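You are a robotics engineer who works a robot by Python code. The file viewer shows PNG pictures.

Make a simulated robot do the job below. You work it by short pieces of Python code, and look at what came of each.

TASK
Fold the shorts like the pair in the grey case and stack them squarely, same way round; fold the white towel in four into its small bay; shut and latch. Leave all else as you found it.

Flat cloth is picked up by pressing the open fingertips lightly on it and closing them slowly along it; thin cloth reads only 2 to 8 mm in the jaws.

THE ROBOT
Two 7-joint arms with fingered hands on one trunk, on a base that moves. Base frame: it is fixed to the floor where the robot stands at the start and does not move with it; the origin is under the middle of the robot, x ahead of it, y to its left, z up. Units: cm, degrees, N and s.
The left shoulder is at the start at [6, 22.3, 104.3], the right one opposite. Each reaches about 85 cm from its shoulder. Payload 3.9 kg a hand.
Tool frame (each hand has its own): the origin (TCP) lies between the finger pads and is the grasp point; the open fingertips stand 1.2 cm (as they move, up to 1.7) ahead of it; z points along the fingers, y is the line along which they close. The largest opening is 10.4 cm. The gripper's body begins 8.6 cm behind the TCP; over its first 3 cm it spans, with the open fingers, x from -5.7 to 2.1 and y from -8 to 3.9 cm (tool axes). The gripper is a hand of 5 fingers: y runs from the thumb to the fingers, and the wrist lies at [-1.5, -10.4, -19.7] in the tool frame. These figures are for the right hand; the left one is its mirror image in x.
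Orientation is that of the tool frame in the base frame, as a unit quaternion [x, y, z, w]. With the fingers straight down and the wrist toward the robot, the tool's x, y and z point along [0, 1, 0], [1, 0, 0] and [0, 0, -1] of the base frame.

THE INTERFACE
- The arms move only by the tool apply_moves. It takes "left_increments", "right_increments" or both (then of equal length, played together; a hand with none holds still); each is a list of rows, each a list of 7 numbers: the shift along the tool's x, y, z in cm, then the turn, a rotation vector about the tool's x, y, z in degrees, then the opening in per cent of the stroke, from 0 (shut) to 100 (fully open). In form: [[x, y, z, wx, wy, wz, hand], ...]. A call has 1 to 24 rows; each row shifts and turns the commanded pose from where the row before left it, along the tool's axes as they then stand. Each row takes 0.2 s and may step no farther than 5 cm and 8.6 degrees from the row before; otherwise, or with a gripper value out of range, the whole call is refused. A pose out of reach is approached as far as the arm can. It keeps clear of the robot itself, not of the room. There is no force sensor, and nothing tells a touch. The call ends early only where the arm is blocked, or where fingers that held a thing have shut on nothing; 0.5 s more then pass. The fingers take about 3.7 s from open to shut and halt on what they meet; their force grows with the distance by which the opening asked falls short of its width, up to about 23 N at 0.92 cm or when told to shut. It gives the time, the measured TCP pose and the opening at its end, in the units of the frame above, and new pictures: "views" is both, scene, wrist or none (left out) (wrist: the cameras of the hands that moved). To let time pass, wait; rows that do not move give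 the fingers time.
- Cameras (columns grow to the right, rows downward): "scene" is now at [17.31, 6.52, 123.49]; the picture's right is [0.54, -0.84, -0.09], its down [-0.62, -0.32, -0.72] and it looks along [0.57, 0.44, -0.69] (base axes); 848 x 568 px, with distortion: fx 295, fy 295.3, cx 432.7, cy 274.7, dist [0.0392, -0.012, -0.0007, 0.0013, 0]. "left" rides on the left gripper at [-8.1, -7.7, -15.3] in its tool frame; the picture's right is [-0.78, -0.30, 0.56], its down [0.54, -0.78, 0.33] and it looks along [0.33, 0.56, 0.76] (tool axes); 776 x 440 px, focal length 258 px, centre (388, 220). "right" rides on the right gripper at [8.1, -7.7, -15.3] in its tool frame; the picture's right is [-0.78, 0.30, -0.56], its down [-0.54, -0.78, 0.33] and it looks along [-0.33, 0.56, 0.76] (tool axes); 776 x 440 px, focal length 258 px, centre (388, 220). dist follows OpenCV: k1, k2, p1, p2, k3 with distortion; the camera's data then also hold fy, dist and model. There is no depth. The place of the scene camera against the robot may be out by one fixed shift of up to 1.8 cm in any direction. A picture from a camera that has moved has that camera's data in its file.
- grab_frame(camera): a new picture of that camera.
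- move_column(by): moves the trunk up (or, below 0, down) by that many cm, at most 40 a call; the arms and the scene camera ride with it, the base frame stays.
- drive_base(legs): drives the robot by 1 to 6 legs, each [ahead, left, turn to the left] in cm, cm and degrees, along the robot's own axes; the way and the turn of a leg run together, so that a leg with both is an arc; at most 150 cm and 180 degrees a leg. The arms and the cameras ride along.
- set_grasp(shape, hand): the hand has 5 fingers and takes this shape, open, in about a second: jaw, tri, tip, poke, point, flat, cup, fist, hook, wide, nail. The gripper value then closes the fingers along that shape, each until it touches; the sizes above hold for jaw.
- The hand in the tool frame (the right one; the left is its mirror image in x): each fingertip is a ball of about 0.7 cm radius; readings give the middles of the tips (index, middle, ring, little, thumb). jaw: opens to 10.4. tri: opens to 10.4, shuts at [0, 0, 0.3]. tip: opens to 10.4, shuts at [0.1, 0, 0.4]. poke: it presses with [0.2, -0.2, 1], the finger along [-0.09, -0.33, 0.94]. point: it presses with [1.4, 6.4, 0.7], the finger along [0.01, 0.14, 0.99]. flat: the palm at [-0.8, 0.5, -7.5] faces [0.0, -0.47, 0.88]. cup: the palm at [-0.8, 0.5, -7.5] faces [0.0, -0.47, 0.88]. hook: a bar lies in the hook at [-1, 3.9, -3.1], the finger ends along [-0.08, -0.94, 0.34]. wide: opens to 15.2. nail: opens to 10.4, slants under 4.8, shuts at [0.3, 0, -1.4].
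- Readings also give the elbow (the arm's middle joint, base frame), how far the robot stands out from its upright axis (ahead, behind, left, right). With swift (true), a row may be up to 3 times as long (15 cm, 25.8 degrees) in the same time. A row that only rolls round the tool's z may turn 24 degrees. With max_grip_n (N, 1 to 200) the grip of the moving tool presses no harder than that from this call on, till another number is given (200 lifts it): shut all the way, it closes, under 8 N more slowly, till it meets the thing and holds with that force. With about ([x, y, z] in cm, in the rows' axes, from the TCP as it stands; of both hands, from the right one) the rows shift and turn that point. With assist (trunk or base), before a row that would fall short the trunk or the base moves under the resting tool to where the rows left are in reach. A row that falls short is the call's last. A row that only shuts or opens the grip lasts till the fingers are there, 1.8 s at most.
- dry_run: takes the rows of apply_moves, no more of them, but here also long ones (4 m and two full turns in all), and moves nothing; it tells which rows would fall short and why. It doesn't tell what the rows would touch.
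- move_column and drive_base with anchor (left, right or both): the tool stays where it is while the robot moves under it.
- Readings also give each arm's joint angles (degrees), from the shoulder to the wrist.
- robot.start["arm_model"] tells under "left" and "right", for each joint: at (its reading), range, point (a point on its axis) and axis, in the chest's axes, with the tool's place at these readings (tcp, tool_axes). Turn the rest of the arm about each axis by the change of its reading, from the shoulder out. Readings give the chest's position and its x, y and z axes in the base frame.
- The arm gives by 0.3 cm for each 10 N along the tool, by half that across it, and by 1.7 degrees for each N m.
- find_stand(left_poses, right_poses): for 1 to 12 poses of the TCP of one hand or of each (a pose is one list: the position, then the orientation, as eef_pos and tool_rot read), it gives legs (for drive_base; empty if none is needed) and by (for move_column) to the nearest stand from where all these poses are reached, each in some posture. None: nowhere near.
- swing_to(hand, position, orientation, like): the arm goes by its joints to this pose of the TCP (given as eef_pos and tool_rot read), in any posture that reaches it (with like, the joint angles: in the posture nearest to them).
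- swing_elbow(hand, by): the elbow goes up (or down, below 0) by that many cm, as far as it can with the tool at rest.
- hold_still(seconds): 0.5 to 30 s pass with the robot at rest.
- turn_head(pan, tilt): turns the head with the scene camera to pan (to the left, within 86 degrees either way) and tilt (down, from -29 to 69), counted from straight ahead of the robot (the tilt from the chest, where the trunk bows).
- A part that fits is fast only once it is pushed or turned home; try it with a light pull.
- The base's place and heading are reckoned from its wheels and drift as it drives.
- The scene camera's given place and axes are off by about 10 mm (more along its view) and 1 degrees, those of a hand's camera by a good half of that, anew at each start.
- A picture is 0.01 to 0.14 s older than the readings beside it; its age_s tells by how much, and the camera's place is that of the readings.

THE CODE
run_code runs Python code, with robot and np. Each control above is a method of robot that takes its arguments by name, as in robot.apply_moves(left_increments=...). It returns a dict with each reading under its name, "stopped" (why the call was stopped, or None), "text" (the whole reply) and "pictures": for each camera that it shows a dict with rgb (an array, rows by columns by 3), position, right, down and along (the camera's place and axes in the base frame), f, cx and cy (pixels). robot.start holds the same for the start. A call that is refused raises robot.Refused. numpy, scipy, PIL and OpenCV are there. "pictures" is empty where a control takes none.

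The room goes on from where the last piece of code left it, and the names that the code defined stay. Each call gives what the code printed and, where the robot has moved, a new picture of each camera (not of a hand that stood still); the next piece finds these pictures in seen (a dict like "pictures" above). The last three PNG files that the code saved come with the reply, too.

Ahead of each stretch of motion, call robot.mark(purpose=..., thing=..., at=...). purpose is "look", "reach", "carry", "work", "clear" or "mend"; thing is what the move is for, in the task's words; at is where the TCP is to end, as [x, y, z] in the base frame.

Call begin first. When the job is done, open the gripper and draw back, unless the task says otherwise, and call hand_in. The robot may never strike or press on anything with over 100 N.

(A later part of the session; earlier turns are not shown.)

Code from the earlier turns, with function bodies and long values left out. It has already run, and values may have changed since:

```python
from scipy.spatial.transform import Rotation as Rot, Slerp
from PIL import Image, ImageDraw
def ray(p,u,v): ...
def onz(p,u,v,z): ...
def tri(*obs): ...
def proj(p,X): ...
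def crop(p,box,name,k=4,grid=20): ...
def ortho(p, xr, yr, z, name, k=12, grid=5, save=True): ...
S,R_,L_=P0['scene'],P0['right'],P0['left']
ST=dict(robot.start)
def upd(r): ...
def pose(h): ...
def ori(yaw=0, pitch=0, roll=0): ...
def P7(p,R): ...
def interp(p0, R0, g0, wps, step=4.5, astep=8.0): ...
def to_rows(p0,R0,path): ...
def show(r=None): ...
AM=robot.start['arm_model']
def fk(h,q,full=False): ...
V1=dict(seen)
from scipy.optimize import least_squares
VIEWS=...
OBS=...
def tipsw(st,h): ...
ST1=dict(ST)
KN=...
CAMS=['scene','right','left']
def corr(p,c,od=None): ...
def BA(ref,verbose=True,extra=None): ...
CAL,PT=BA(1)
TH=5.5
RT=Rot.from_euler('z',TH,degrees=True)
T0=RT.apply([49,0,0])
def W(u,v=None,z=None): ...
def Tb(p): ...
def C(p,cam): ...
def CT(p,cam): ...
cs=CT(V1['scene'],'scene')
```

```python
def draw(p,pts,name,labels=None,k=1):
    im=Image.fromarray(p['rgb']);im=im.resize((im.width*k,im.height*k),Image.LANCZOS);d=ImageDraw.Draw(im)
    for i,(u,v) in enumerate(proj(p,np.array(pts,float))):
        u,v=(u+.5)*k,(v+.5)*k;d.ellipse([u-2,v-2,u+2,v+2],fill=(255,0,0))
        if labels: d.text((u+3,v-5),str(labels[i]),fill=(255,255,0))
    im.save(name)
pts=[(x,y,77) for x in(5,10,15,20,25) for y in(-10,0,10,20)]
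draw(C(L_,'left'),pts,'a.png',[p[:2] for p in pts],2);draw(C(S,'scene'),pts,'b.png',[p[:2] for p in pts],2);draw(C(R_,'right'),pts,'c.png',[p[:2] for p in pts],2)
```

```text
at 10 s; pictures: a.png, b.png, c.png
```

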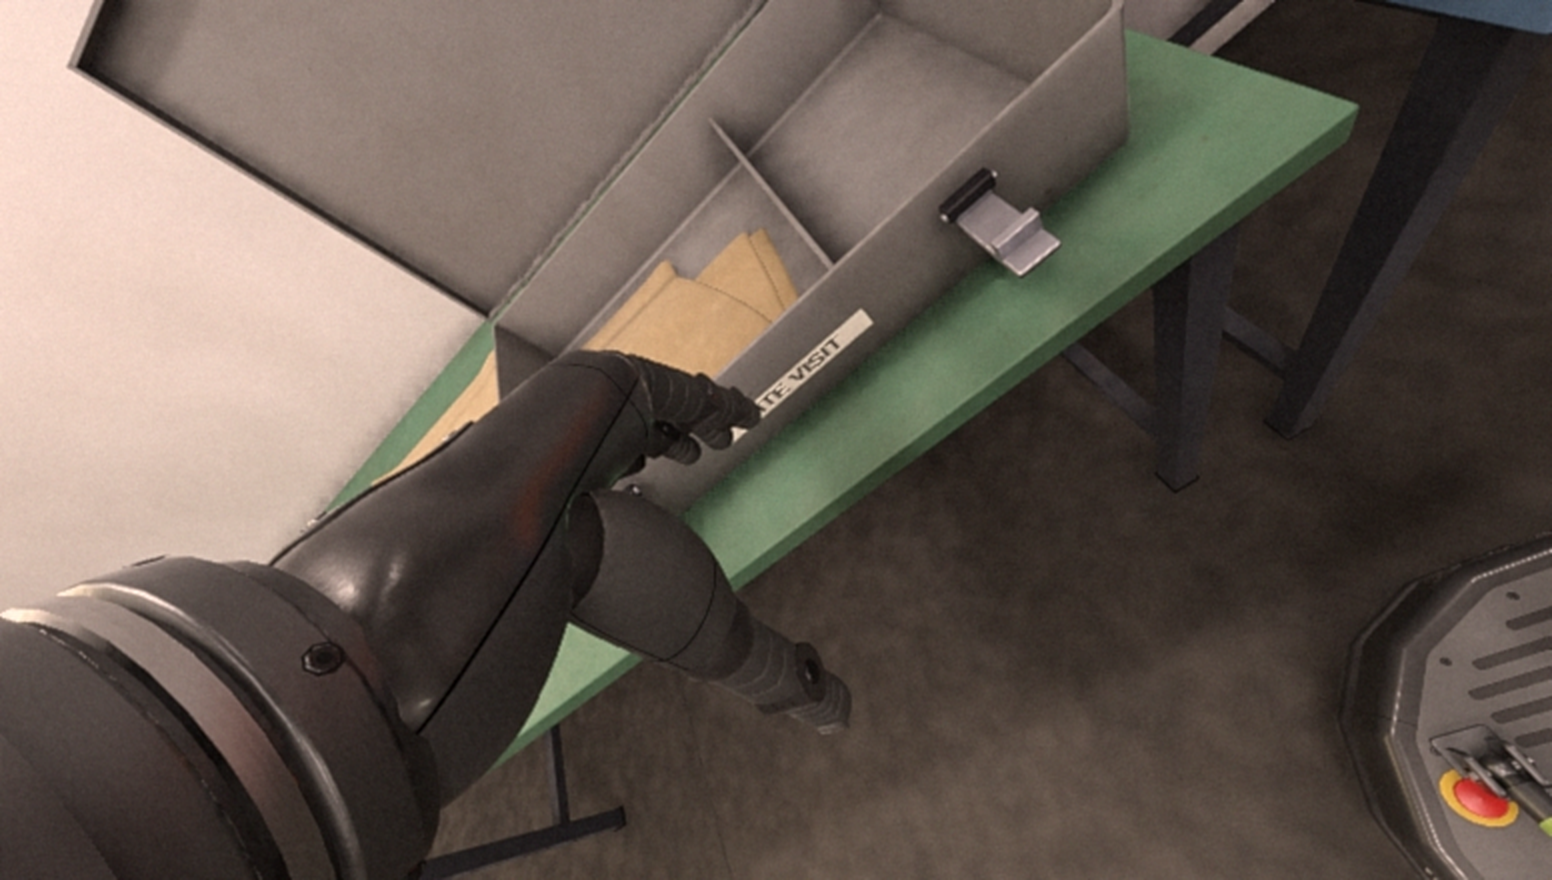

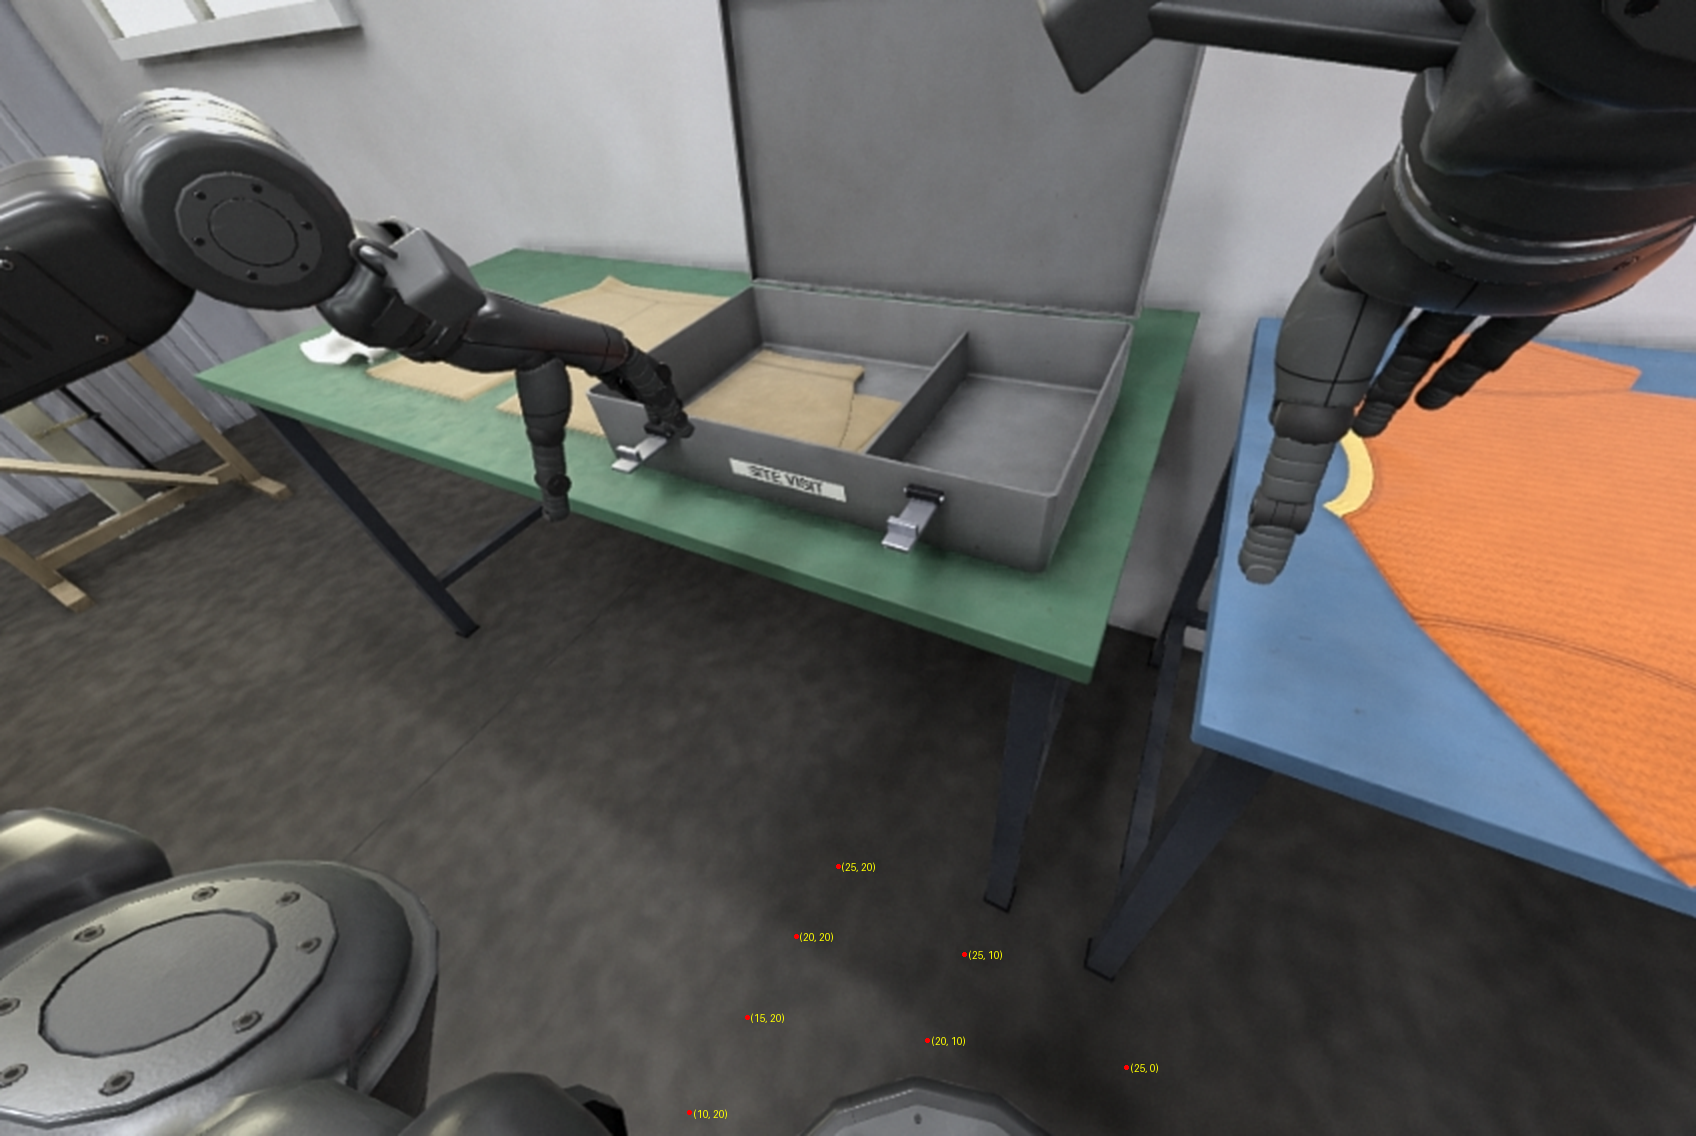

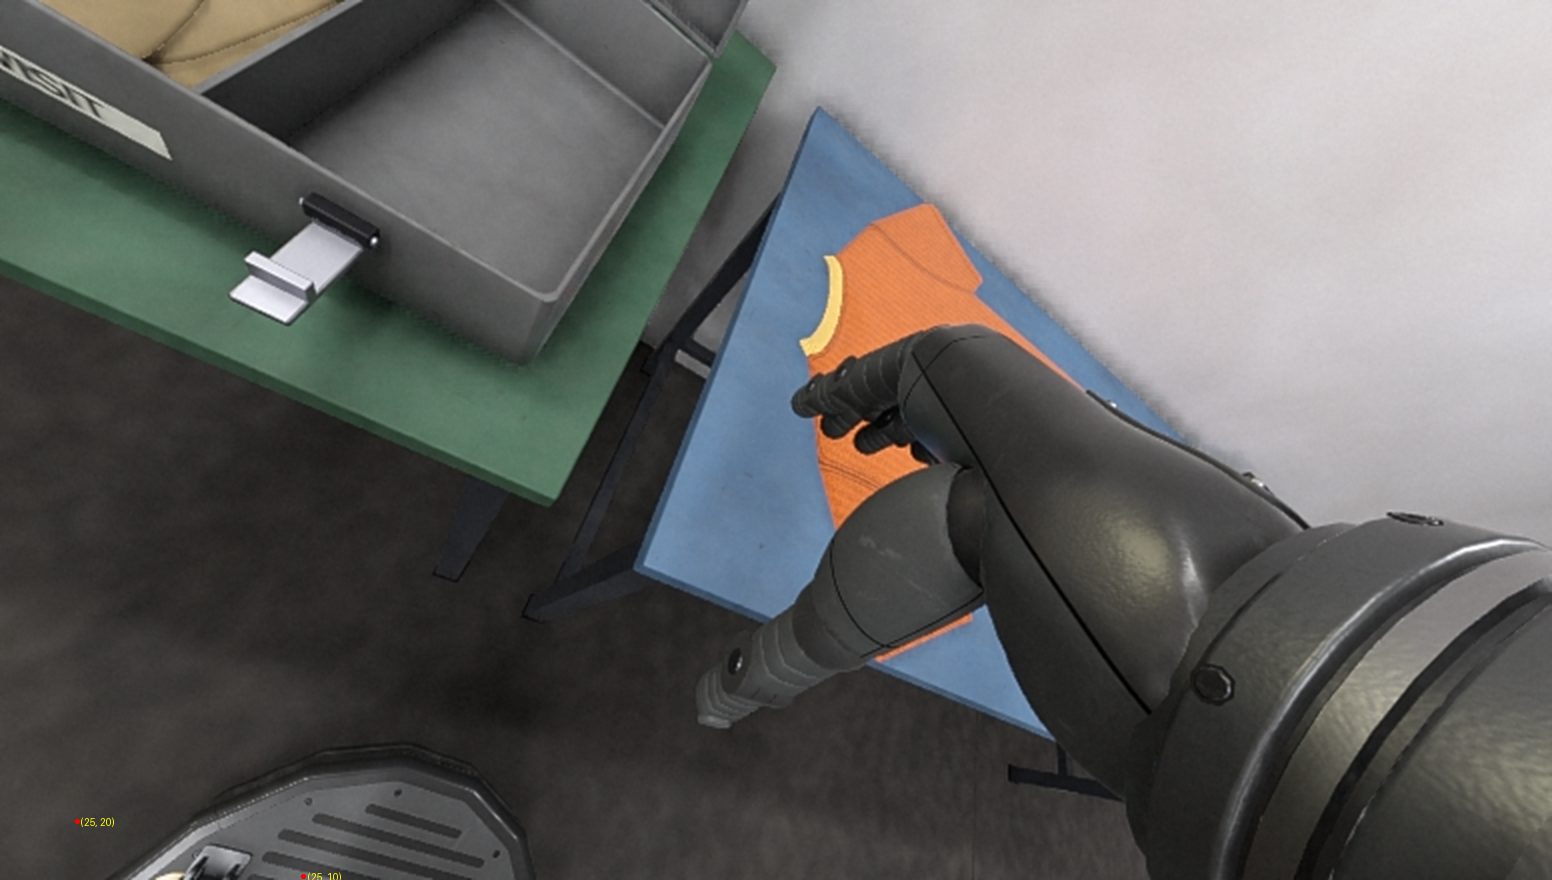

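```python
def oT(yaw=0,pitch=0,roll=0): return ori(yaw,pitch,roll)   # in table axes
def chest_T(base,cz):
    t=(123.45-cz)/18.47;x=-2.8+5.0*t;pit=0.4+9.8*t
    Rb=Rot.from_euler('z',base[2],degrees=True)
    return np.array([base[0],base[1],0])+Rb.apply([x,0.3,cz]),Rb*Rot.from_euler('y',pit,degrees=True)
def ik_all(h,p,R,ch,n=24,seed=0,q0=None):
    cp,cR=ch;pc=cR.inv().apply(np.array(p,float)-cp);Rc=(cR.inv()*R).as_matrix();lo,hi=np.array(AM[h]['range']).T;rng=np.random.default_rng(seed);out=[]
    for i in range(n):
        q=np.array(q0 if q0 is not None else AM[h]['at'],float)+(rng.normal(0,45,7) if i else 0);q=np.clip(q,lo+3,hi-3)
        for it in range(80):
            pp,Rm,pts,axs=fk(h,q,True);e=np.r_[pc-pp,20*Rot.from_matrix(Rc@Rm.T).as_rotvec()]
            if np.linalg.norm(e)<.05: out.append((q.copy(),cp+cR.apply(pts)));break
            J=np.r_[np.cross(axs,pp-pts).T,20*axs.T];dq=np.degrees(J.T@np.linalg.solve(J@J.T+1*np.eye(6),e));dq*=min(1,20/np.abs(dq).max());q=np.clip(q+dq,lo+2,hi-2)
    return out
for base in[(-21,122,-20),(-21,122,-15),(-22,122,-25)]:
  for nm,b,L,Rr in[('start',base,((56.5,120,80.3),oT(-90,0,20)),((15,131,80.3),oT(90))),('end',(base[0],95,base[2]),((56.5,84.5,82),oT(-90,0,20)),((15,74,83),oT(90,-28)))]:
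    ch=chest_T(b,104)
    for h,t in(('left',L),('right',Rr)):
        s=ik_all(h,*t,ch,n=6);print(b,nm,h,len(s),[(np.round(q).astype(int).tolist(),np.round(P[3]).astype(int).tolist()) for q,P in s[:2]])
```

```text
(-21, 122, -20) start left 6 [([80, 25, -42, 46, 74, -69, -71], [24, 143, 94]), ([83, 28, -52, 46, 83, -65, -70], [24, 144, 96])]
(-21, 122, -20) start right 0 []
(-21, 95, -20) end left 6 [([87, 13, -44, 33, 71, -66, -70], [24, 109, 97]), ([89, 15, -53, 33, 80, -64, -69], [25, 109, 98])]
(-21, 95, -20) end right 0 []
(-21, 122, -15) start left 6 [([85, 16, -44, 34, 75, -68, -77], [23, 141, 96]), ([87, 17, -54, 34, 85, -65, -76], [23, 142, 97])]
(-21, 122, -15) start right 0 []
(-21, 95, -15) end left 0 []
(-21, 95, -15) end right 0 []
(-22, 122, -25) start left 6 [([77, 33, -39, 50, 75, -70, -70], [24, 143, 94]), ([81, 35, -50, 50, 84, -66, -69], [25, 145, 95])]
(-22, 122, -25) start right 0 []
(-22, 95, -25) end left 6 [([84, 21, -42, 40, 70, -68, -67], [25, 110, 96]), ([86, 23, -51, 40, 78, -65, -66], [25, 110, 97])]
(-22, 95, -25) end right 0 []
at 10 s; pictures: none, as the robot has not moved
```

```python
QN=[50,60,-40,100,90,-65,-30]
for base in[(-22,122,-22)]:
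  for nm,b,Rr in[('start',base,((15,131,80.3),oT(90))),('start70',base,((15,131,80.3),oT(70))),('start45',base,((15,131,80.3),oT(45))),('end',(base[0],95,base[2]),((15,74,83),oT(90,-28))),('2nd',(-22,88,0),((31.7,77,80.3),oT(0))),('case',(-24,52,0),((13.5,41,84),oT(0,-20)))]:
    ch=chest_T(b,104)
    for q0 in(QN,[50,60,-40,100,-90,65,150],[80,60,-40,100,-90,65,-150]):
        s=ik_all('right',*Rr,ch,n=4,q0=q0);print(nm,len(s),[(np.round(q).astype(int).tolist(),np.round(P[3]).astype(int).tolist()) for q,P in s[:2]])
```

```text
start 4 [([72, -9, -69, 93, 73, -79, -20], [5, 95, 89]), ([76, -8, -73, 93, 77, -75, -19], [5, 94, 90])]
start 4 [([72, -10, -69, 93, -107, 80, 160], [5, 95, 88]), ([66, -12, -64, 93, -113, 86, 158], [3, 97, 86])]
start 0 []
start70 4 [([70, -8, -71, 101, 59, -79, 5], [4, 94, 88]), ([73, -7, -73, 101, 61, -76, 6], [5, 94, 89])]
start70 3 [([51, -18, -56, 101, -138, 97, 170], [-1, 102, 81]), ([51, -18, -56, 101, -138, 97, 170], [-1, 102, 81])]
start70 4 [([82, -5, -80, 101, -114, 68, -169], [6, 92, 93]), ([80, -5, -79, 101, -115, 70, -170], [6, 92, 92])]
start45 4 [([68, -10, -73, 107, 40, -88, 32], [3, 96, 86]), ([71, -9, -75, 107, 42, -86, 35], [4, 95, 88])]
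start45 1 [([131, -16, -116, 107, 65, -31, 78], [5, 99, 118])]
start45 3 [([83, -7, -83, 107, -131, 76, -136], [6, 93, 94]), ([78, -8, -80, 107, -133, 80, -139], [6, 94, 91])]
end 4 [([81, 20, -63, 106, 82, -106, -32], [0, 52, 93]), ([82, 21, -65, 106, 83, -104, -31], [-1, 51, 94])]
end 4 [([81, 20, -63, 106, -98, 106, 148], [0, 52, 93]), ([76, 17, -56, 106, -103, 112, 147], [0, 53, 91])]
end 0 []
2nd 3 [([66, 30, -53, 113, 33, -98, 57], [9, 51, 88]), ([64, 29, -51, 113, 31, -99, 56], [9, 51, 87])]
2nd 1 [([108, 37, -105, 113, 53, -72, 85], [11, 47, 106])]
2nd 3 [([79, 36, -70, 113, -139, 90, -112], [10, 48, 94]), ([71, 33, -59, 113, -144, 95, -119], [9, 49, 90])]
case 3 [([78, 36, -59, 131, 68, -113, 82], [8, 12, 94]), ([78, 36, -59, 131, 68, -113, 82], [8, 12, 94])]
case 1 [([119, 41, -104, 131, 82, -79, 91], [7, 10, 111])]
case 3 [([84, 38, -66, 131, -109, 108, -96], [8, 11, 96]), ([78, 36, -59, 131, -112, 113, -98], [8, 12, 94])]
at 10 s; pictures: none, as the robot has not moved
```

```python
robot.mark(purpose='reach',thing='the shorts',at=list(W(56.5,120,80.3)))
r=upd(robot.move_column(by=-18));show()
```

```text
left [42.59, 111.35, 98.69] [0.674, 0.738, 0.001, 0.002] w 10.36 q [61.0, 119.6, -36.1, 123.9, 105.7, -58.6, 16.4] el [2.1, 114.8, 115.2]
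right [51.94, 37.51, 100.11] [0.674, 0.739, 0.001, 0.003] w 10.36 q [78.4, 74.0, -26.3, 134.9, -95.9, 103.7, -128.2] el [32.3, 12.2, 102.4]
base [11.0, 64.15, 5.1] chest [13.52, 64.25, 105.03] pitch 10.1 trunk [-16.9, 22.3] out [45.0, 43.0, 59.0, 61.0] t 13.3
at 13 s; pictures: scene, right, left
```

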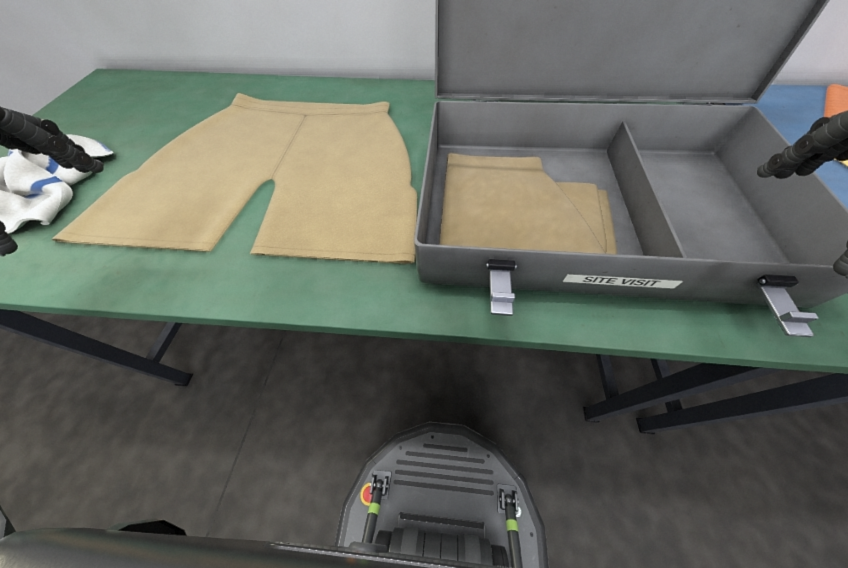

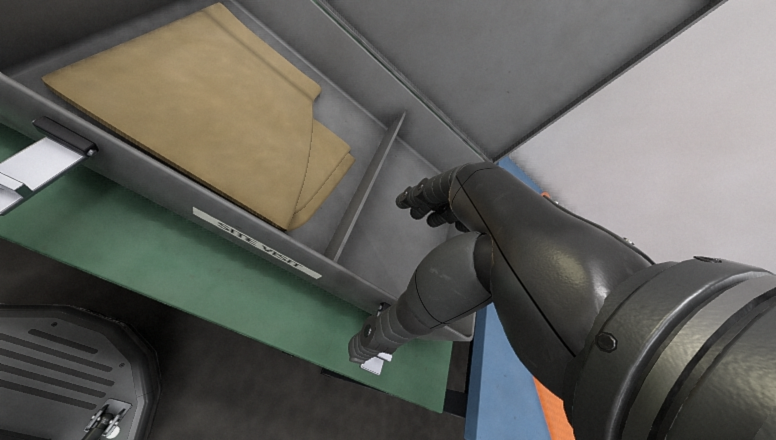

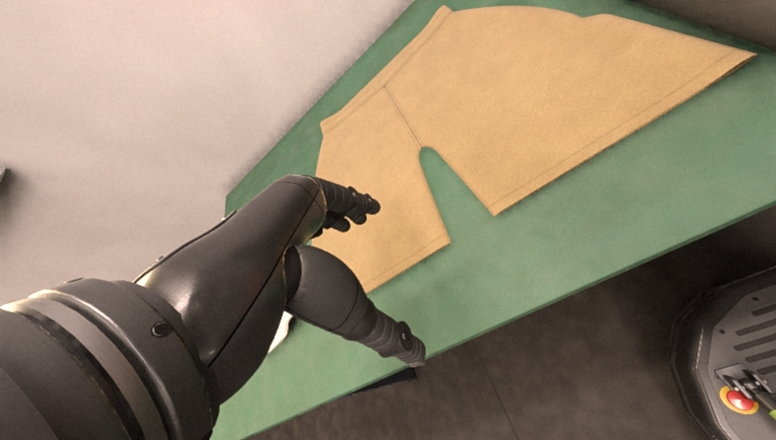

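```python
V2=dict(seen)
def addview(tag,pics,stand):
    for c,p in pics.items():
        if c in CAMS: VIEWS[tag+c[0].upper()]=(p,c,stand)
addview('2',V2,1)
def sheet(view,names,name,r=10,k=8):
    p,c,_=VIEWS[view];q=C(p,c);tiles=[]
    for n in names:
        u,v=proj(q,PT[n])[0]
        if not(3<u<p['rgb'].shape[1]-3 and 3<v<p['rgb'].shape[0]-3): continue
        a,b=int(round(u)),int(round(v));im=Image.fromarray(p['rgb']).crop((a-r,b-r,a+r+1,b+r+1)).resize(((2*r+1)*k,)*2,Image.BICUBIC);d=ImageDraw.Draw(im)
        x,y=(u-a+r+.5)*k,(v-b+r+.5)*k;d.line([x-4,y,x+4,y],fill=(255,0,0));d.line([x,y-4,x,y+4],fill=(255,0,0));d.text((2,2),'%s %.1f,%.1f'%(n,u,v),fill=(0,255,255));tiles.append(im)
    w=(2*r+1)*k;nc=8;sh=Image.new('RGB',(nc*(w+4),((len(tiles)-1)//nc+1)*(w+4)))
    for i,t in enumerate(tiles): sh.paste(t,((i%nc)*(w+4),(i//nc)*(w+4)))
    sh.save(name)
sheet('2S',PT,'a.png');sheet('2R',PT,'b.png');sheet('2L',PT,'c.png')
```

```text
at 13 s; pictures: a.png, b.png, c.png
```

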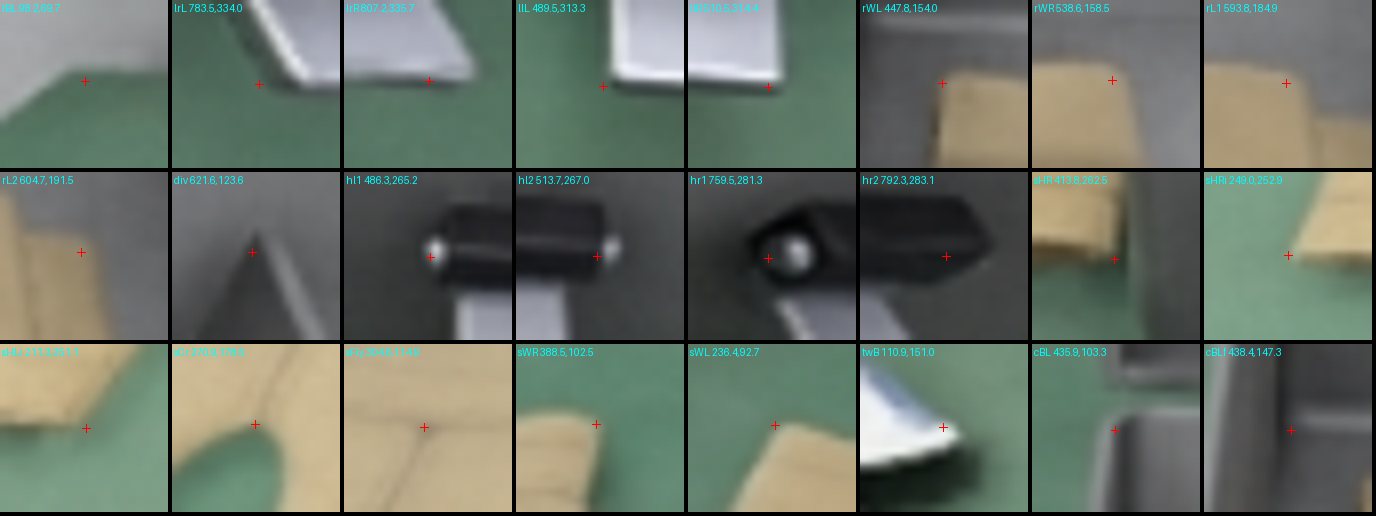

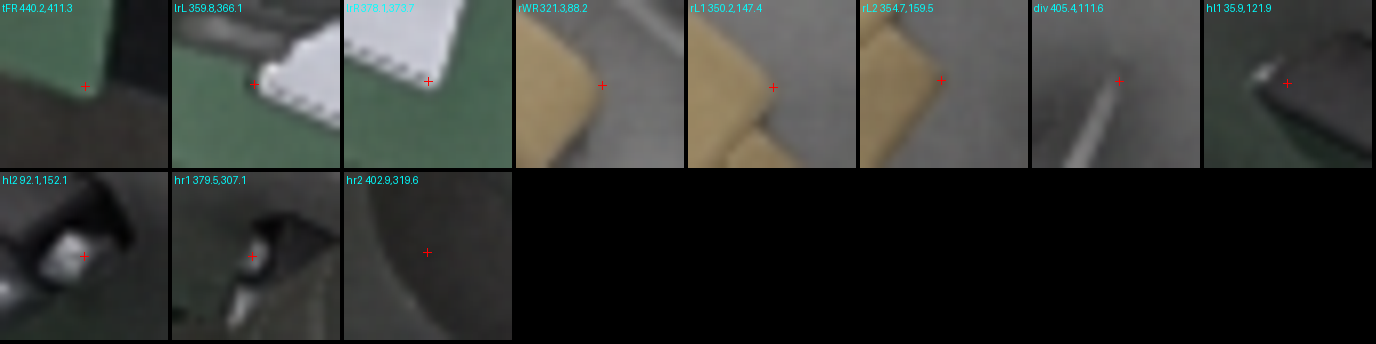

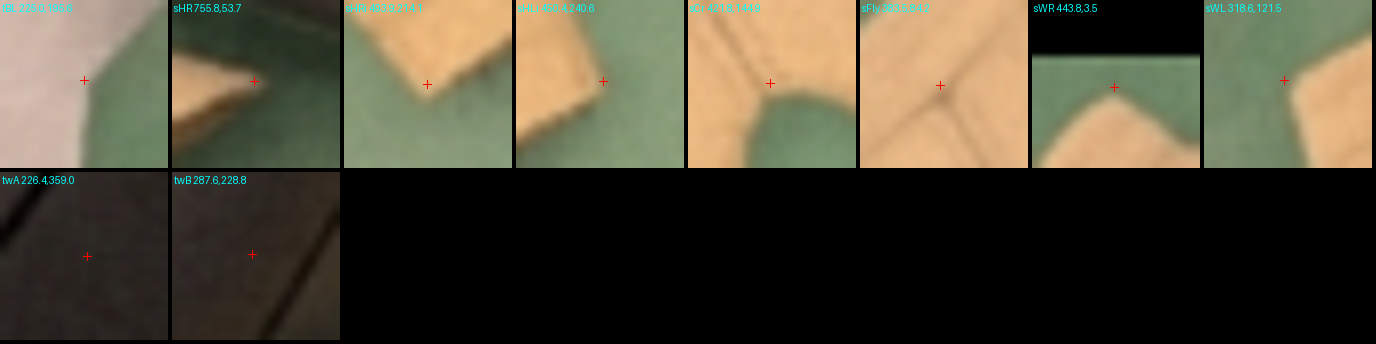

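```python
def addobs(view,d):
    p,c,_=VIEWS[view];q=C(p,c)
    for n,o in d.items(): OBS[n][view]=tuple(proj(q,PT[n])[0]+o)
addobs('2S',dict(tBL=(-2.1,-1.4),lrL=(5.7,-.2),lrR=(5.7,-.4),llL=(1.2,-.9),llR=(1.9,-.8),rWL=(.2,-1.4),rWR=(1.4,-1.9),rL1=(2,-1.6),rL2=(1.5,-2.1),div=(1,-2.5),hl1=(.6,-1),hl2=(1.9,-1.1),hr1=(3.6,-.6),sHR=(.5,-1.1),sHRi=(.6,0),sHLi=(-.7,-.3),sCr=(0,0),sFly=(1,0),sWR=(.7,-1.2),sWL=(.4,-.5),twB=(2.5,1.1),cBL=(-.4,-1.6),cBLf=(0,-1.6)))
addobs('2R',dict(tFR=(1.9,1.5),lrL=(.2,.1),lrR=(1.2,1),rL1=(-.1,-.2),rL2=(.5,0),div=(-.4,-1),hl1=(-3,-1.2),hl2=(-2.1,.1)))
addobs('2L',dict(tBL=(.6,1.2),sHR=(1.7,.4),sHRi=(0,2.2),sHLi=(.1,2),sCr=(-.2,1.7),sFly=(.6,1.6),sWR=(0,.6),sWL=(.5,.6)))
CAL,PT=BA(1)
for n in PT: print(n,Tb(PT[n]),end='; ')
```

```text
[[-0.6   1.69 -0.53  0.45 -0.19 -0.25]
 [ 0.17  0.34 -0.2   0.25 -0.49 -0.16]
 [ 0.37 -0.32 -0.89 -0.16 -0.44  0.34]] [-0.65 -0.28  0.26]
tFR [48.26  9.38 79.63] {'0S': 1.5, '0R': 1.0, '0L': 1.0, '1S': 2.0, '1R': 0.8, '2R': 1.1}
tFL [ 32.05 174.84  79.55] {'0S': 2.2, '1L': 0.3}
tBL [105.36 181.93  79.58] {'0S': 0.6, '1S': 0.5, '2S': 0.8, '2L': 0.6}
lrL [47.1  29.2  86.58] {'0R': 0.9, '0L': 0.5, '1S': 1.2, '1R': 0.3, '2S': 1.0, '2R': 0.5}
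lrR [47.36 26.6  86.56] {'0R': 0.4, '0L': 0.4, '1S': 0.8, '1R': 0.9, '2S': 0.5, '2R': 0.6}
llL [43.85 63.03 86.25] {'1S': 0.1, '1R': 0.4, '0S': 1.6, '2S': 0.4}
llR [44.08 60.38 86.43] {'1S': 0.5, '1R': 0.1, '0S': 1.8, '2S': 0.5}
rWL [81.8  74.28 81.52] {'1S': 0.1, '1R': 0.0, '2S': 0.0}
rWR [83.28 55.38 81.45] {'1S': 0.5, '1R': 0.2, '0L': 0.7, '2S': 0.5}
rL1 [77.1  44.92 81.1 ] {'1S': 0.9, '1R': 0.3, '0L': 0.4, '2S': 0.6, '2R': 0.6}
rL2 [75.93 42.99 80.79] {'1S': 0.8, '1R': 0.3, '0L': 0.5, '2S': 0.9, '2R': 0.8}
div [88.83 41.27 86.55] {'1S': 0.4, '1R': 0.7, '0L': 0.6, '0S': 1.0, '2S': 1.3, '2R': 0.5}
hl1 [50.21 64.2  87.67] {'1S': 0.1, '1R': 0.4, '2S': 0.1, '2R': 0.2}
hl2 [50.58 60.43 87.62] {'1S': 0.5, '1R': 0.7, '2S': 0.5, '2R': 0.7}
hr1 [53.51 30.43 87.68] {'1S': 0.6, '0R': 0.0, '0L': 0.2, '2S': 0.3}
hr2 [53.88 26.7  87.73] {'0R': 0.0, '0L': 0.0}
sHR [53.61 75.51 80.75] {'1S': 0.2, '1L': 0.5, '2S': 0.4, '2L': 0.5}
sHRi [ 50.86 103.66  80.28] {'1S': 0.5, '1L': 0.5, '2S': 0.2, '2L': 0.9}
sHLi [ 50.26 110.58  80.08] {'1S': 0.6, '1L': 0.4, '2S': 0.2, '2L': 0.9}
sCr [ 69.15 108.82  80.36] {'1S': 0.2, '1L': 0.7, '2S': 0.4, '2L': 0.3}
sFly [ 92.18 111.23  80.31] {'1S': 0.5, '1L': 0.6, '2S': 0.1, '2L': 0.2}
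sWR [100.16  92.11  81.01] {'1S': 0.3, '1L': 0.2, '2S': 0.2, '2L': 0.2}
sWL [ 96.24 130.71  81.87] {'1S': 0.4, '1L': 0.5, '2S': 0.2, '2L': 0.1}
twA [ 48.25 167.91  80.19] {'1S': 0.1, '1L': 0.1}
twB [ 69.9  144.44  81.41] {'1S': 0.4, '1L': 0.5, '2S': 0.2}
lidR [ 96.44  21.75 125.68] {'1S': 0.1, '1R': 0.1}
cBL [85.04 77.46 89.9 ] {'1S': 0.2, '1R': 0.2, '0L': 0.3, '2S': 0.2}
cBLf [84.8  76.85 80.81] {'1S': 0.3, '1R': 0.1, '2S': 0.1}
tabR1 [ 97.63  34.66 126.57] {'1S': 0.3, '1R': 0.3}
tabR2 [ 96.59  31.74 126.8 ] {'1S': 0.2, '1R': 0.2}
tFR [-0.07  4.71 79.63]; tFL [ -0.34 170.97  79.55]; tBL [ 73.31 171.    79.58]; lrL [ 0.68 24.55 86.58]; lrR [ 0.69 21.93 86.56]; llL [ 0.68 58.54 86.25]; llR [ 0.66 55.88 86.43]; rWL [39.55 66.09 81.52]; rWR [39.21 47.14 81.45]; rL1 [32.05 37.32 81.1 ]; rL2 [30.7  35.51 80.79]; div [43.38 32.56 86.55]; hl1 [ 7.14 59.1  87.67]; hl2 [ 7.14 55.31 87.62]; hr1 [ 7.18 25.16 87.68]; hr2 [ 7.19 21.41 87.73]; sHR [11.6  70.02 80.75]; sHRi [11.56 98.31 80.28]; sHLi [ 11.63 105.26  80.08]; sCr [ 30.26 101.69  80.36]; sFly [ 53.42 101.88  80.31]; sWR [59.53 82.08 81.01]; sWL [ 59.32 120.89  81.87]; twA [ 15.12 162.51  80.19]; twB [ 34.43 137.07  81.41]; lidR [ 49.09  12.4  125.68]; cBL [43.07 68.95 89.9 ]; cBLf [42.77 68.36 80.81]; tabR1 [ 51.51  25.15 126.57]; tabR2 [ 50.19  22.34 126.8 ];
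at 13 s; pictures: none, as the robot has not moved
```

```python
def baseT():
    b=ST['robot x, y, heading'];p=Tb([b[0],b[1],0]);return np.array([p[0],p[1],b[2]-TH])
def leg_to(t,b=None):
    b=baseT() if b is None else b;d=np.radians(t[2]-b[2]);a=np.radians(b[2])+d/2;s=1 if abs(d)<1e-6 else np.sin(d/2)/(d/2)
    v=np.array(t[:2])-b[:2];return [float((v[0]*np.cos(a)+v[1]*np.sin(a))/s),float((-v[0]*np.sin(a)+v[1]*np.cos(a))/s),float(t[2]-b[2])]
def poseT(h):
    p,R=pose(h);return Tb(p),RT.inv()*R
def showT():
    for h in('left','right'):
        p,R=poseT(h);print(h,p,'y',R.apply([0,1,0]),'z',R.apply([0,0,1]),'w',ST[h+'_grip_width'],'q',np.round(ST[h+'_joint angles']).astype(int),'el',Tb(ST[h+'_elbow']))
    print('base',baseT(),'chest z',ST['chest position'][2],'t',ST['clock'])
print(leg_to((-21,122,-20)))
r=upd(robot.drive_base(legs=[leg_to((-21,122,-20))]));showT()
```

```text
[0.24768872017983826, 60.48913335265468, -19.6]
left [ 27.11 150.97  98.62] y [ 0.94 -0.33  0.  ] z [ 0.  0. -1.] w 10.36 q [ 61 120 -36 124 106 -59  16] el [ -8.31 171.09 115.2 ]
right [ 4.98 79.92 99.95] y [ 0.94 -0.33 -0.  ] z [-0. -0. -1.] w 10.36 q [  78   74  -26  135  -96  104 -128] el [-23.43  65.25 102.3 ]
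base [-20.57 120.87 -19.1 ] chest z 105.02 t 16.9
at 17 s; pictures: scene, right, left
```

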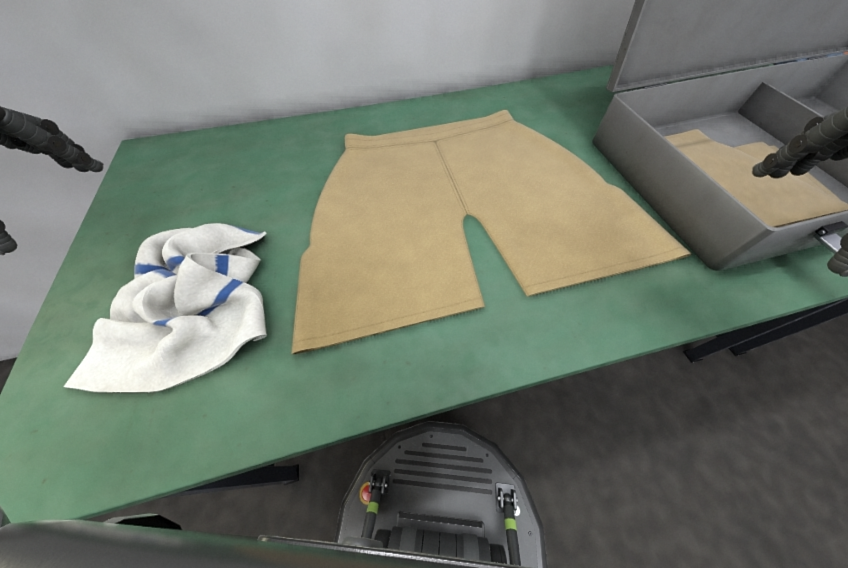

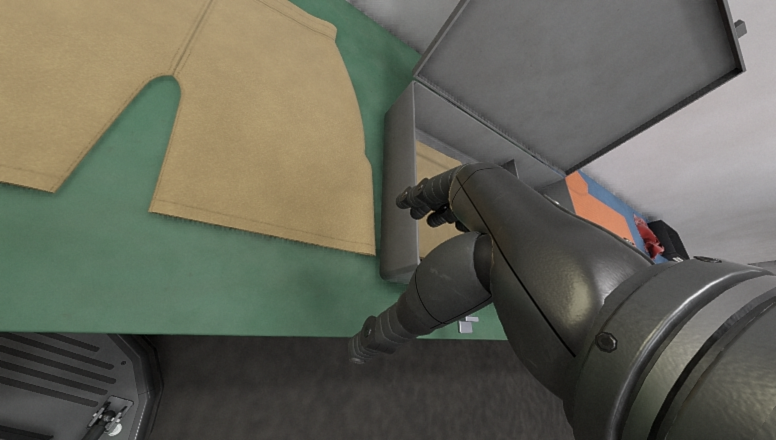

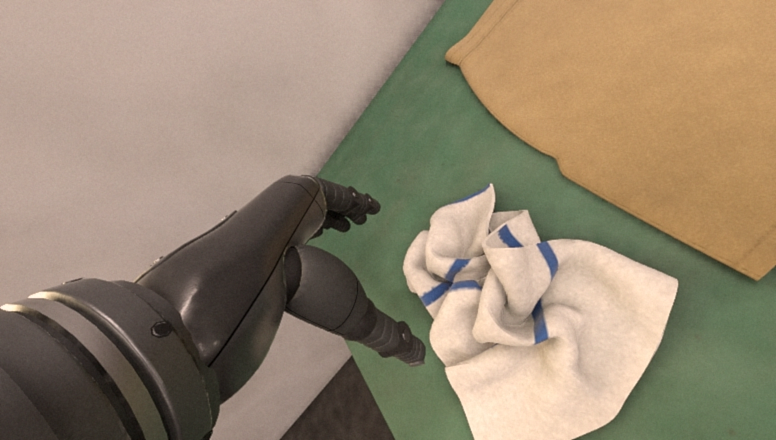

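```python
V3=dict(seen);addview('3',V3,3)
PTT={n:Tb(PT[n]) for n in PT}
sheet('3S',PT,'a.png',r=14,k=6);sheet('3R',PT,'b.png',r=14,k=6);sheet('3L',PT,'c.png',r=20,k=4)
```

```text
at 17 s; pictures: a.png, b.png, c.png
```

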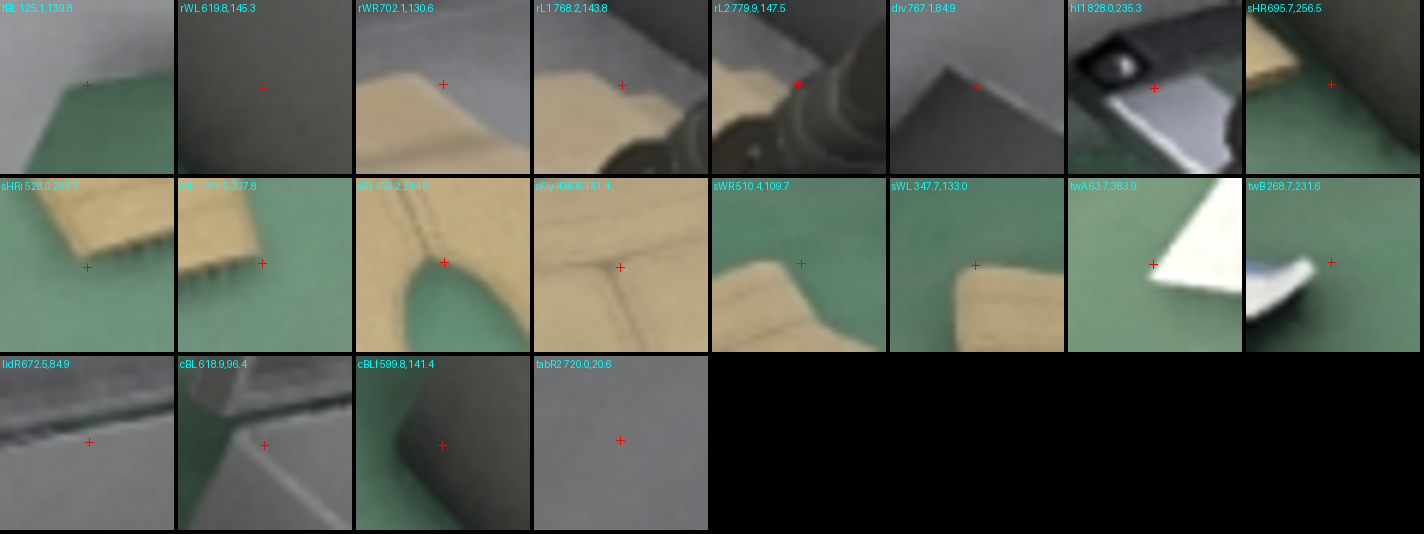

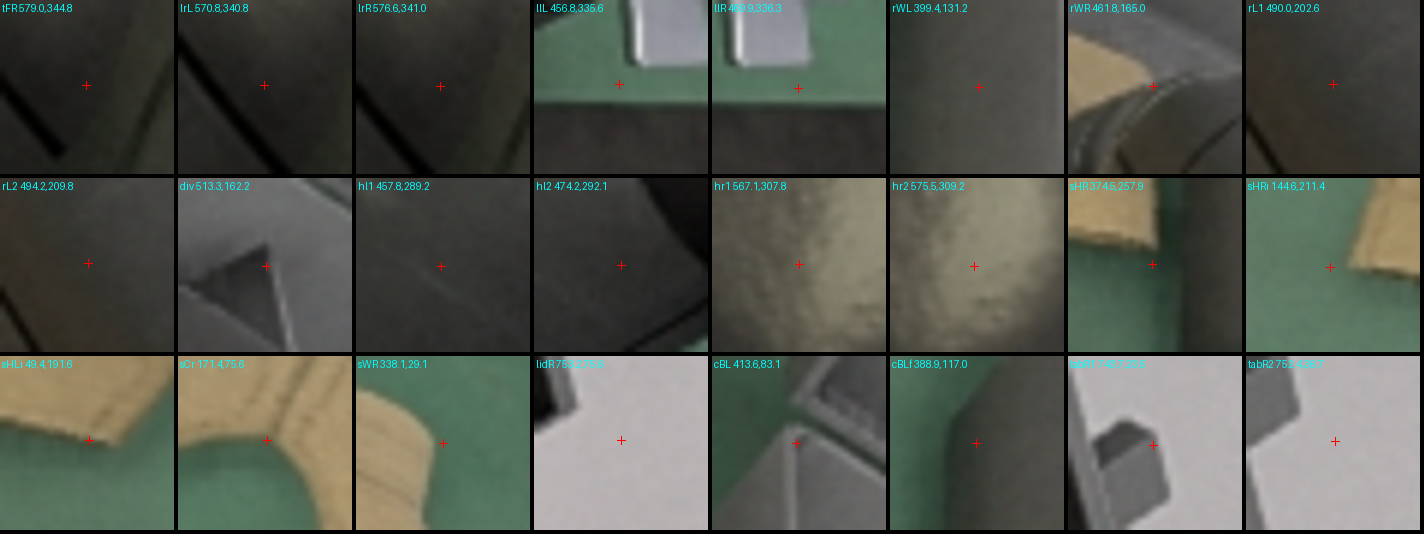

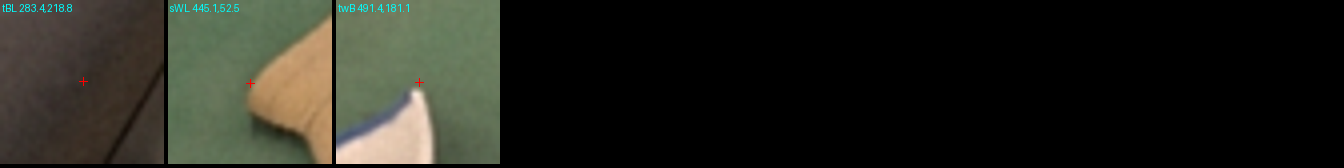

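```python
addobs('3S',dict(tBL=(-3.3,.5),rWR=(-4.7,-1.8),rL1=(-5.7,-2.3),div=(-4.7,-3.2),hl1=(-4.7,-3.7),sHR=(-5.5,-3.5),sHRi=(-1.2,-1.6),sHLi=(-.3,-1.5),sCr=(-2,-.8),sFly=(-2.5,-.5),sWR=(-3.5,0),sWL=(-2.5,.5),twA=(-.7,2.3),twB=(-2.9,.3),cBL=(-4.5,-2.3)))
addobs('3R',dict(llL=(2.9,-3),llR=(2.2,-4),div=(0,-3.7),sHR=(1,-2.8),sHRi=(3,0),sHLi=(4.3,.7),sCr=(1.7,-.5),sWR=(-1.3,-.8),lidR=(-7.3,-5),cBL=(-.3,-2.5),tabR1=(.3,-2.3),tabR2=(-5.7,-4.7)))
addobs('3L',dict(sWL=(-.5,3.5),twB=(-.5,1.5)))
OBS['sHL']={'1S':(158.5,316),'2S':(52,239),'3S':(292,351.5),'3L':(756,280)}
OBS['twC']={'1S':(155,303.5),'3S':(266,338),'3L':(678,280)}
CAL,PT=BA(3)
def reanchor(names=None):
    global TH,RT,T0
    ns=names or [n for n in PTT if n in PT and not n.startswith(('tw','lid','tab'))]
    A=np.array([PTT[n][:2] for n in ns]);B=np.array([PT[n][:2] for n in ns]);a=A-A.mean(0);b=B-B.mean(0)
    th=np.arctan2((a[:,0]*b[:,1]-a[:,1]*b[:,0]).sum(),(a*b).sum());TH=np.degrees(th);RT=Rot.from_euler('z',th);T0=np.r_[B.mean(0),0]-RT.apply(np.r_[A.mean(0),0]);print('frame',TH,T0)
reanchor()
for n in PT: print(n,Tb(PT[n]),end='; ')
print();showT()
ortho(CT(V3['scene'],'scene'),(-3,68),(60,175),80.4,'a.png',k=12)
crop(V3['left'],(390,0,776,440),'b.png',3)
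```

```text
[[-0.45  1.7  -0.43  0.49 -0.24 -0.22]
 [ 0.13  0.28 -0.13  0.26 -0.45 -0.11]
 [ 0.43 -0.37 -0.65 -0.1  -0.54  0.31]] [-0.2  -0.54  0.78  0.43 -0.21  0.63]
tFR [49.54  9.17 79.54] {'0S': 1.9, '0R': 0.8, '0L': 0.9, '1S': 1.8, '1R': 0.9, '2R': 1.1}
tFL [ 31.65 174.39  79.51] {'0S': 1.6, '1L': 0.3}
tBL [105.12 182.51  79.56] {'0S': 0.4, '1S': 0.3, '2S': 1.1, '2L': 1.0, '3S': 0.8}
lrL [48.16 28.98 86.5 ] {'0R': 0.6, '0L': 0.5, '1S': 0.8, '1R': 0.1, '2S': 1.7, '2R': 0.7}
lrR [48.44 26.38 86.5 ] {'0R': 0.7, '0L': 0.6, '1S': 0.7, '1R': 1.1, '2S': 0.9, '2R': 0.4}
llL [44.49 62.66 86.37] {'1S': 0.2, '1R': 1.3, '0S': 1.9, '2S': 0.1, '3R': 0.8}
llR [44.78 60.05 86.5 ] {'1S': 0.5, '1R': 0.8, '0S': 1.9, '2S': 0.6, '3R': 0.2}
rWL [82.31 74.35 81.58] {'1S': 0.0, '1R': 0.3, '2S': 0.3}
rWR [84.31 55.53 81.22] {'1S': 0.4, '1R': 0.6, '0L': 0.4, '2S': 1.0, '3S': 0.2}
rL1 [78.24 45.   80.83] {'1S': 0.7, '1R': 0.3, '0L': 0.3, '2S': 1.3, '2R': 0.5, '3S': 0.3}
rL2 [76.8  43.05 80.79] {'1S': 0.8, '1R': 0.2, '0L': 0.5, '2S': 0.7, '2R': 0.6}
div [89.91 41.43 86.53] {'1S': 0.7, '1R': 1.2, '0L': 0.2, '0S': 1.2, '2S': 0.7, '2R': 1.0, '3S': 0.6, '3R': 1.0}
hl1 [50.94 64.08 87.54] {'1S': 0.8, '1R': 0.4, '2S': 1.4, '2R': 0.4, '3S': 0.5}
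hl2 [51.27 60.19 87.68] {'1S': 0.5, '1R': 1.2, '2S': 0.5, '2R': 0.3}
hr1 [54.52 30.25 87.64] {'1S': 0.6, '0R': 0.1, '0L': 0.1, '2S': 0.4}
hr2 [54.96 26.54 87.63] {'0R': 0.1, '0L': 0.1}
sHR [54.42 75.3  80.39] {'1S': 0.2, '1L': 0.7, '2S': 0.2, '2L': 0.9, '3S': 2.1, '3R': 0.7}
sHRi [ 51.24 103.55  80.02] {'1S': 0.6, '1L': 0.8, '2S': 0.2, '2L': 0.5, '3S': 0.4, '3R': 1.0}
sHLi [ 50.54 110.42  79.91] {'1S': 0.6, '1L': 0.7, '2S': 0.3, '2L': 0.8, '3S': 0.5, '3R': 0.9}
sCr [ 69.67 108.9   80.05] {'1S': 0.3, '1L': 0.4, '2S': 0.9, '2L': 0.5, '3S': 0.3, '3R': 0.8}
sFly [ 92.67 111.6   80.12] {'1S': 0.5, '1L': 0.5, '2S': 0.2, '2L': 0.3, '3S': 0.2}
sWR [101.01  92.47  80.67] {'1S': 0.5, '1L': 0.2, '2S': 0.5, '2L': 0.3, '3S': 0.5, '3R': 1.0}
sWL [ 96.41 131.18  81.68] {'1S': 0.2, '1L': 0.7, '2S': 0.2, '2L': 0.4, '3S': 0.2, '3L': 1.4}
twA [ 47.86 167.38  80.44] {'1S': 0.4, '1L': 0.2, '3S': 0.3}
twB [ 69.95 144.67  81.33] {'1S': 0.3, '1L': 0.7, '2S': 0.6, '3S': 0.9, '3L': 0.3}
lidR [ 98.56  21.52 125.46] {'1S': 0.6, '1R': 0.8, '3R': 0.2}
cBL [85.79 77.65 89.81] {'1S': 0.3, '1R': 0.9, '0L': 0.3, '2S': 0.4, '3S': 1.2, '3R': 0.6}
cBLf [85.27 76.95 80.87] {'1S': 0.3, '1R': 0.3, '2S': 0.1}
tabR1 [ 97.64  35.18 126.65] {'1S': 0.5, '1R': 0.5, '3R': 0.3}
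tabR2 [ 98.12  31.86 126.69] {'1S': 0.7, '1R': 0.6, '3R': 0.1}
sHL [ 47.44 138.39  80.58] {'1S': 0.4, '2S': 0.5, '3S': 2.4, '3L': 0.6}
twC [ 50.22 141.84  81.11] {'1S': 1.4, '3S': 1.6, '3L': 0.4}
frame 6.048681120561789 [50.13  4.52  0.  ]
tFR [-0.09  4.69 79.54]; tFL [ -0.47 170.88  79.51]; tBL [ 73.44 171.21  79.56]; lrL [ 0.62 24.53 86.5 ]; lrR [ 0.62 21.92 86.5 ]; llL [ 0.52 58.41 86.37]; llR [ 0.53 55.79 86.5 ]; rWL [39.36 66.05 81.58]; rWR [39.37 47.13 81.22]; rL1 [32.22 37.29 80.83]; rL2 [30.59 35.51 80.79]; div [43.45 32.52 86.53]; hl1 [ 7.09 59.15 87.54]; hl2 [ 7.   55.24 87.68]; hr1 [ 7.08 25.13 87.64]; hr2 [ 7.13 21.39 87.63]; sHR [11.72 69.94 80.39]; sHRi [11.54 98.36 80.02]; sHLi [ 11.57 105.27  79.91]; sCr [ 30.43 101.74  80.05]; sFly [ 53.59 102.    80.12]; sWR [59.86 82.1  80.67]; sWL [ 59.37 121.08  81.68]; twA [ 14.91 162.2   80.44]; twB [ 34.48 137.28  81.33]; lidR [ 49.96  11.81 125.46]; cBL [43.18 68.97 89.81]; cBLf [42.58 68.32 80.87]; tabR1 [ 50.48  25.49 126.65]; tabR2 [ 50.61  22.13 126.69]; sHL [ 11.43 133.41  80.58]; twC [ 14.56 136.55  81.11]; 
left [ 27.23 151.03  98.62] y [ 0.94 -0.34  0.  ] z [ 0.  0. -1.] w 10.36 q [ 61 120 -36 124 106 -59  16] el [ -8.   171.48 115.2 ]
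right [ 4.42 80.19 99.95] y [ 0.94 -0.34 -0.  ] z [-0. -0. -1.] w 10.36 q [  78   74  -26  135  -96  104 -128] el [-24.13  65.79 102.3 ]
base [-20.74 121.39 -19.65] chest z 105.02 t 16.9
at 17 s; pictures: a.png, b.png
```

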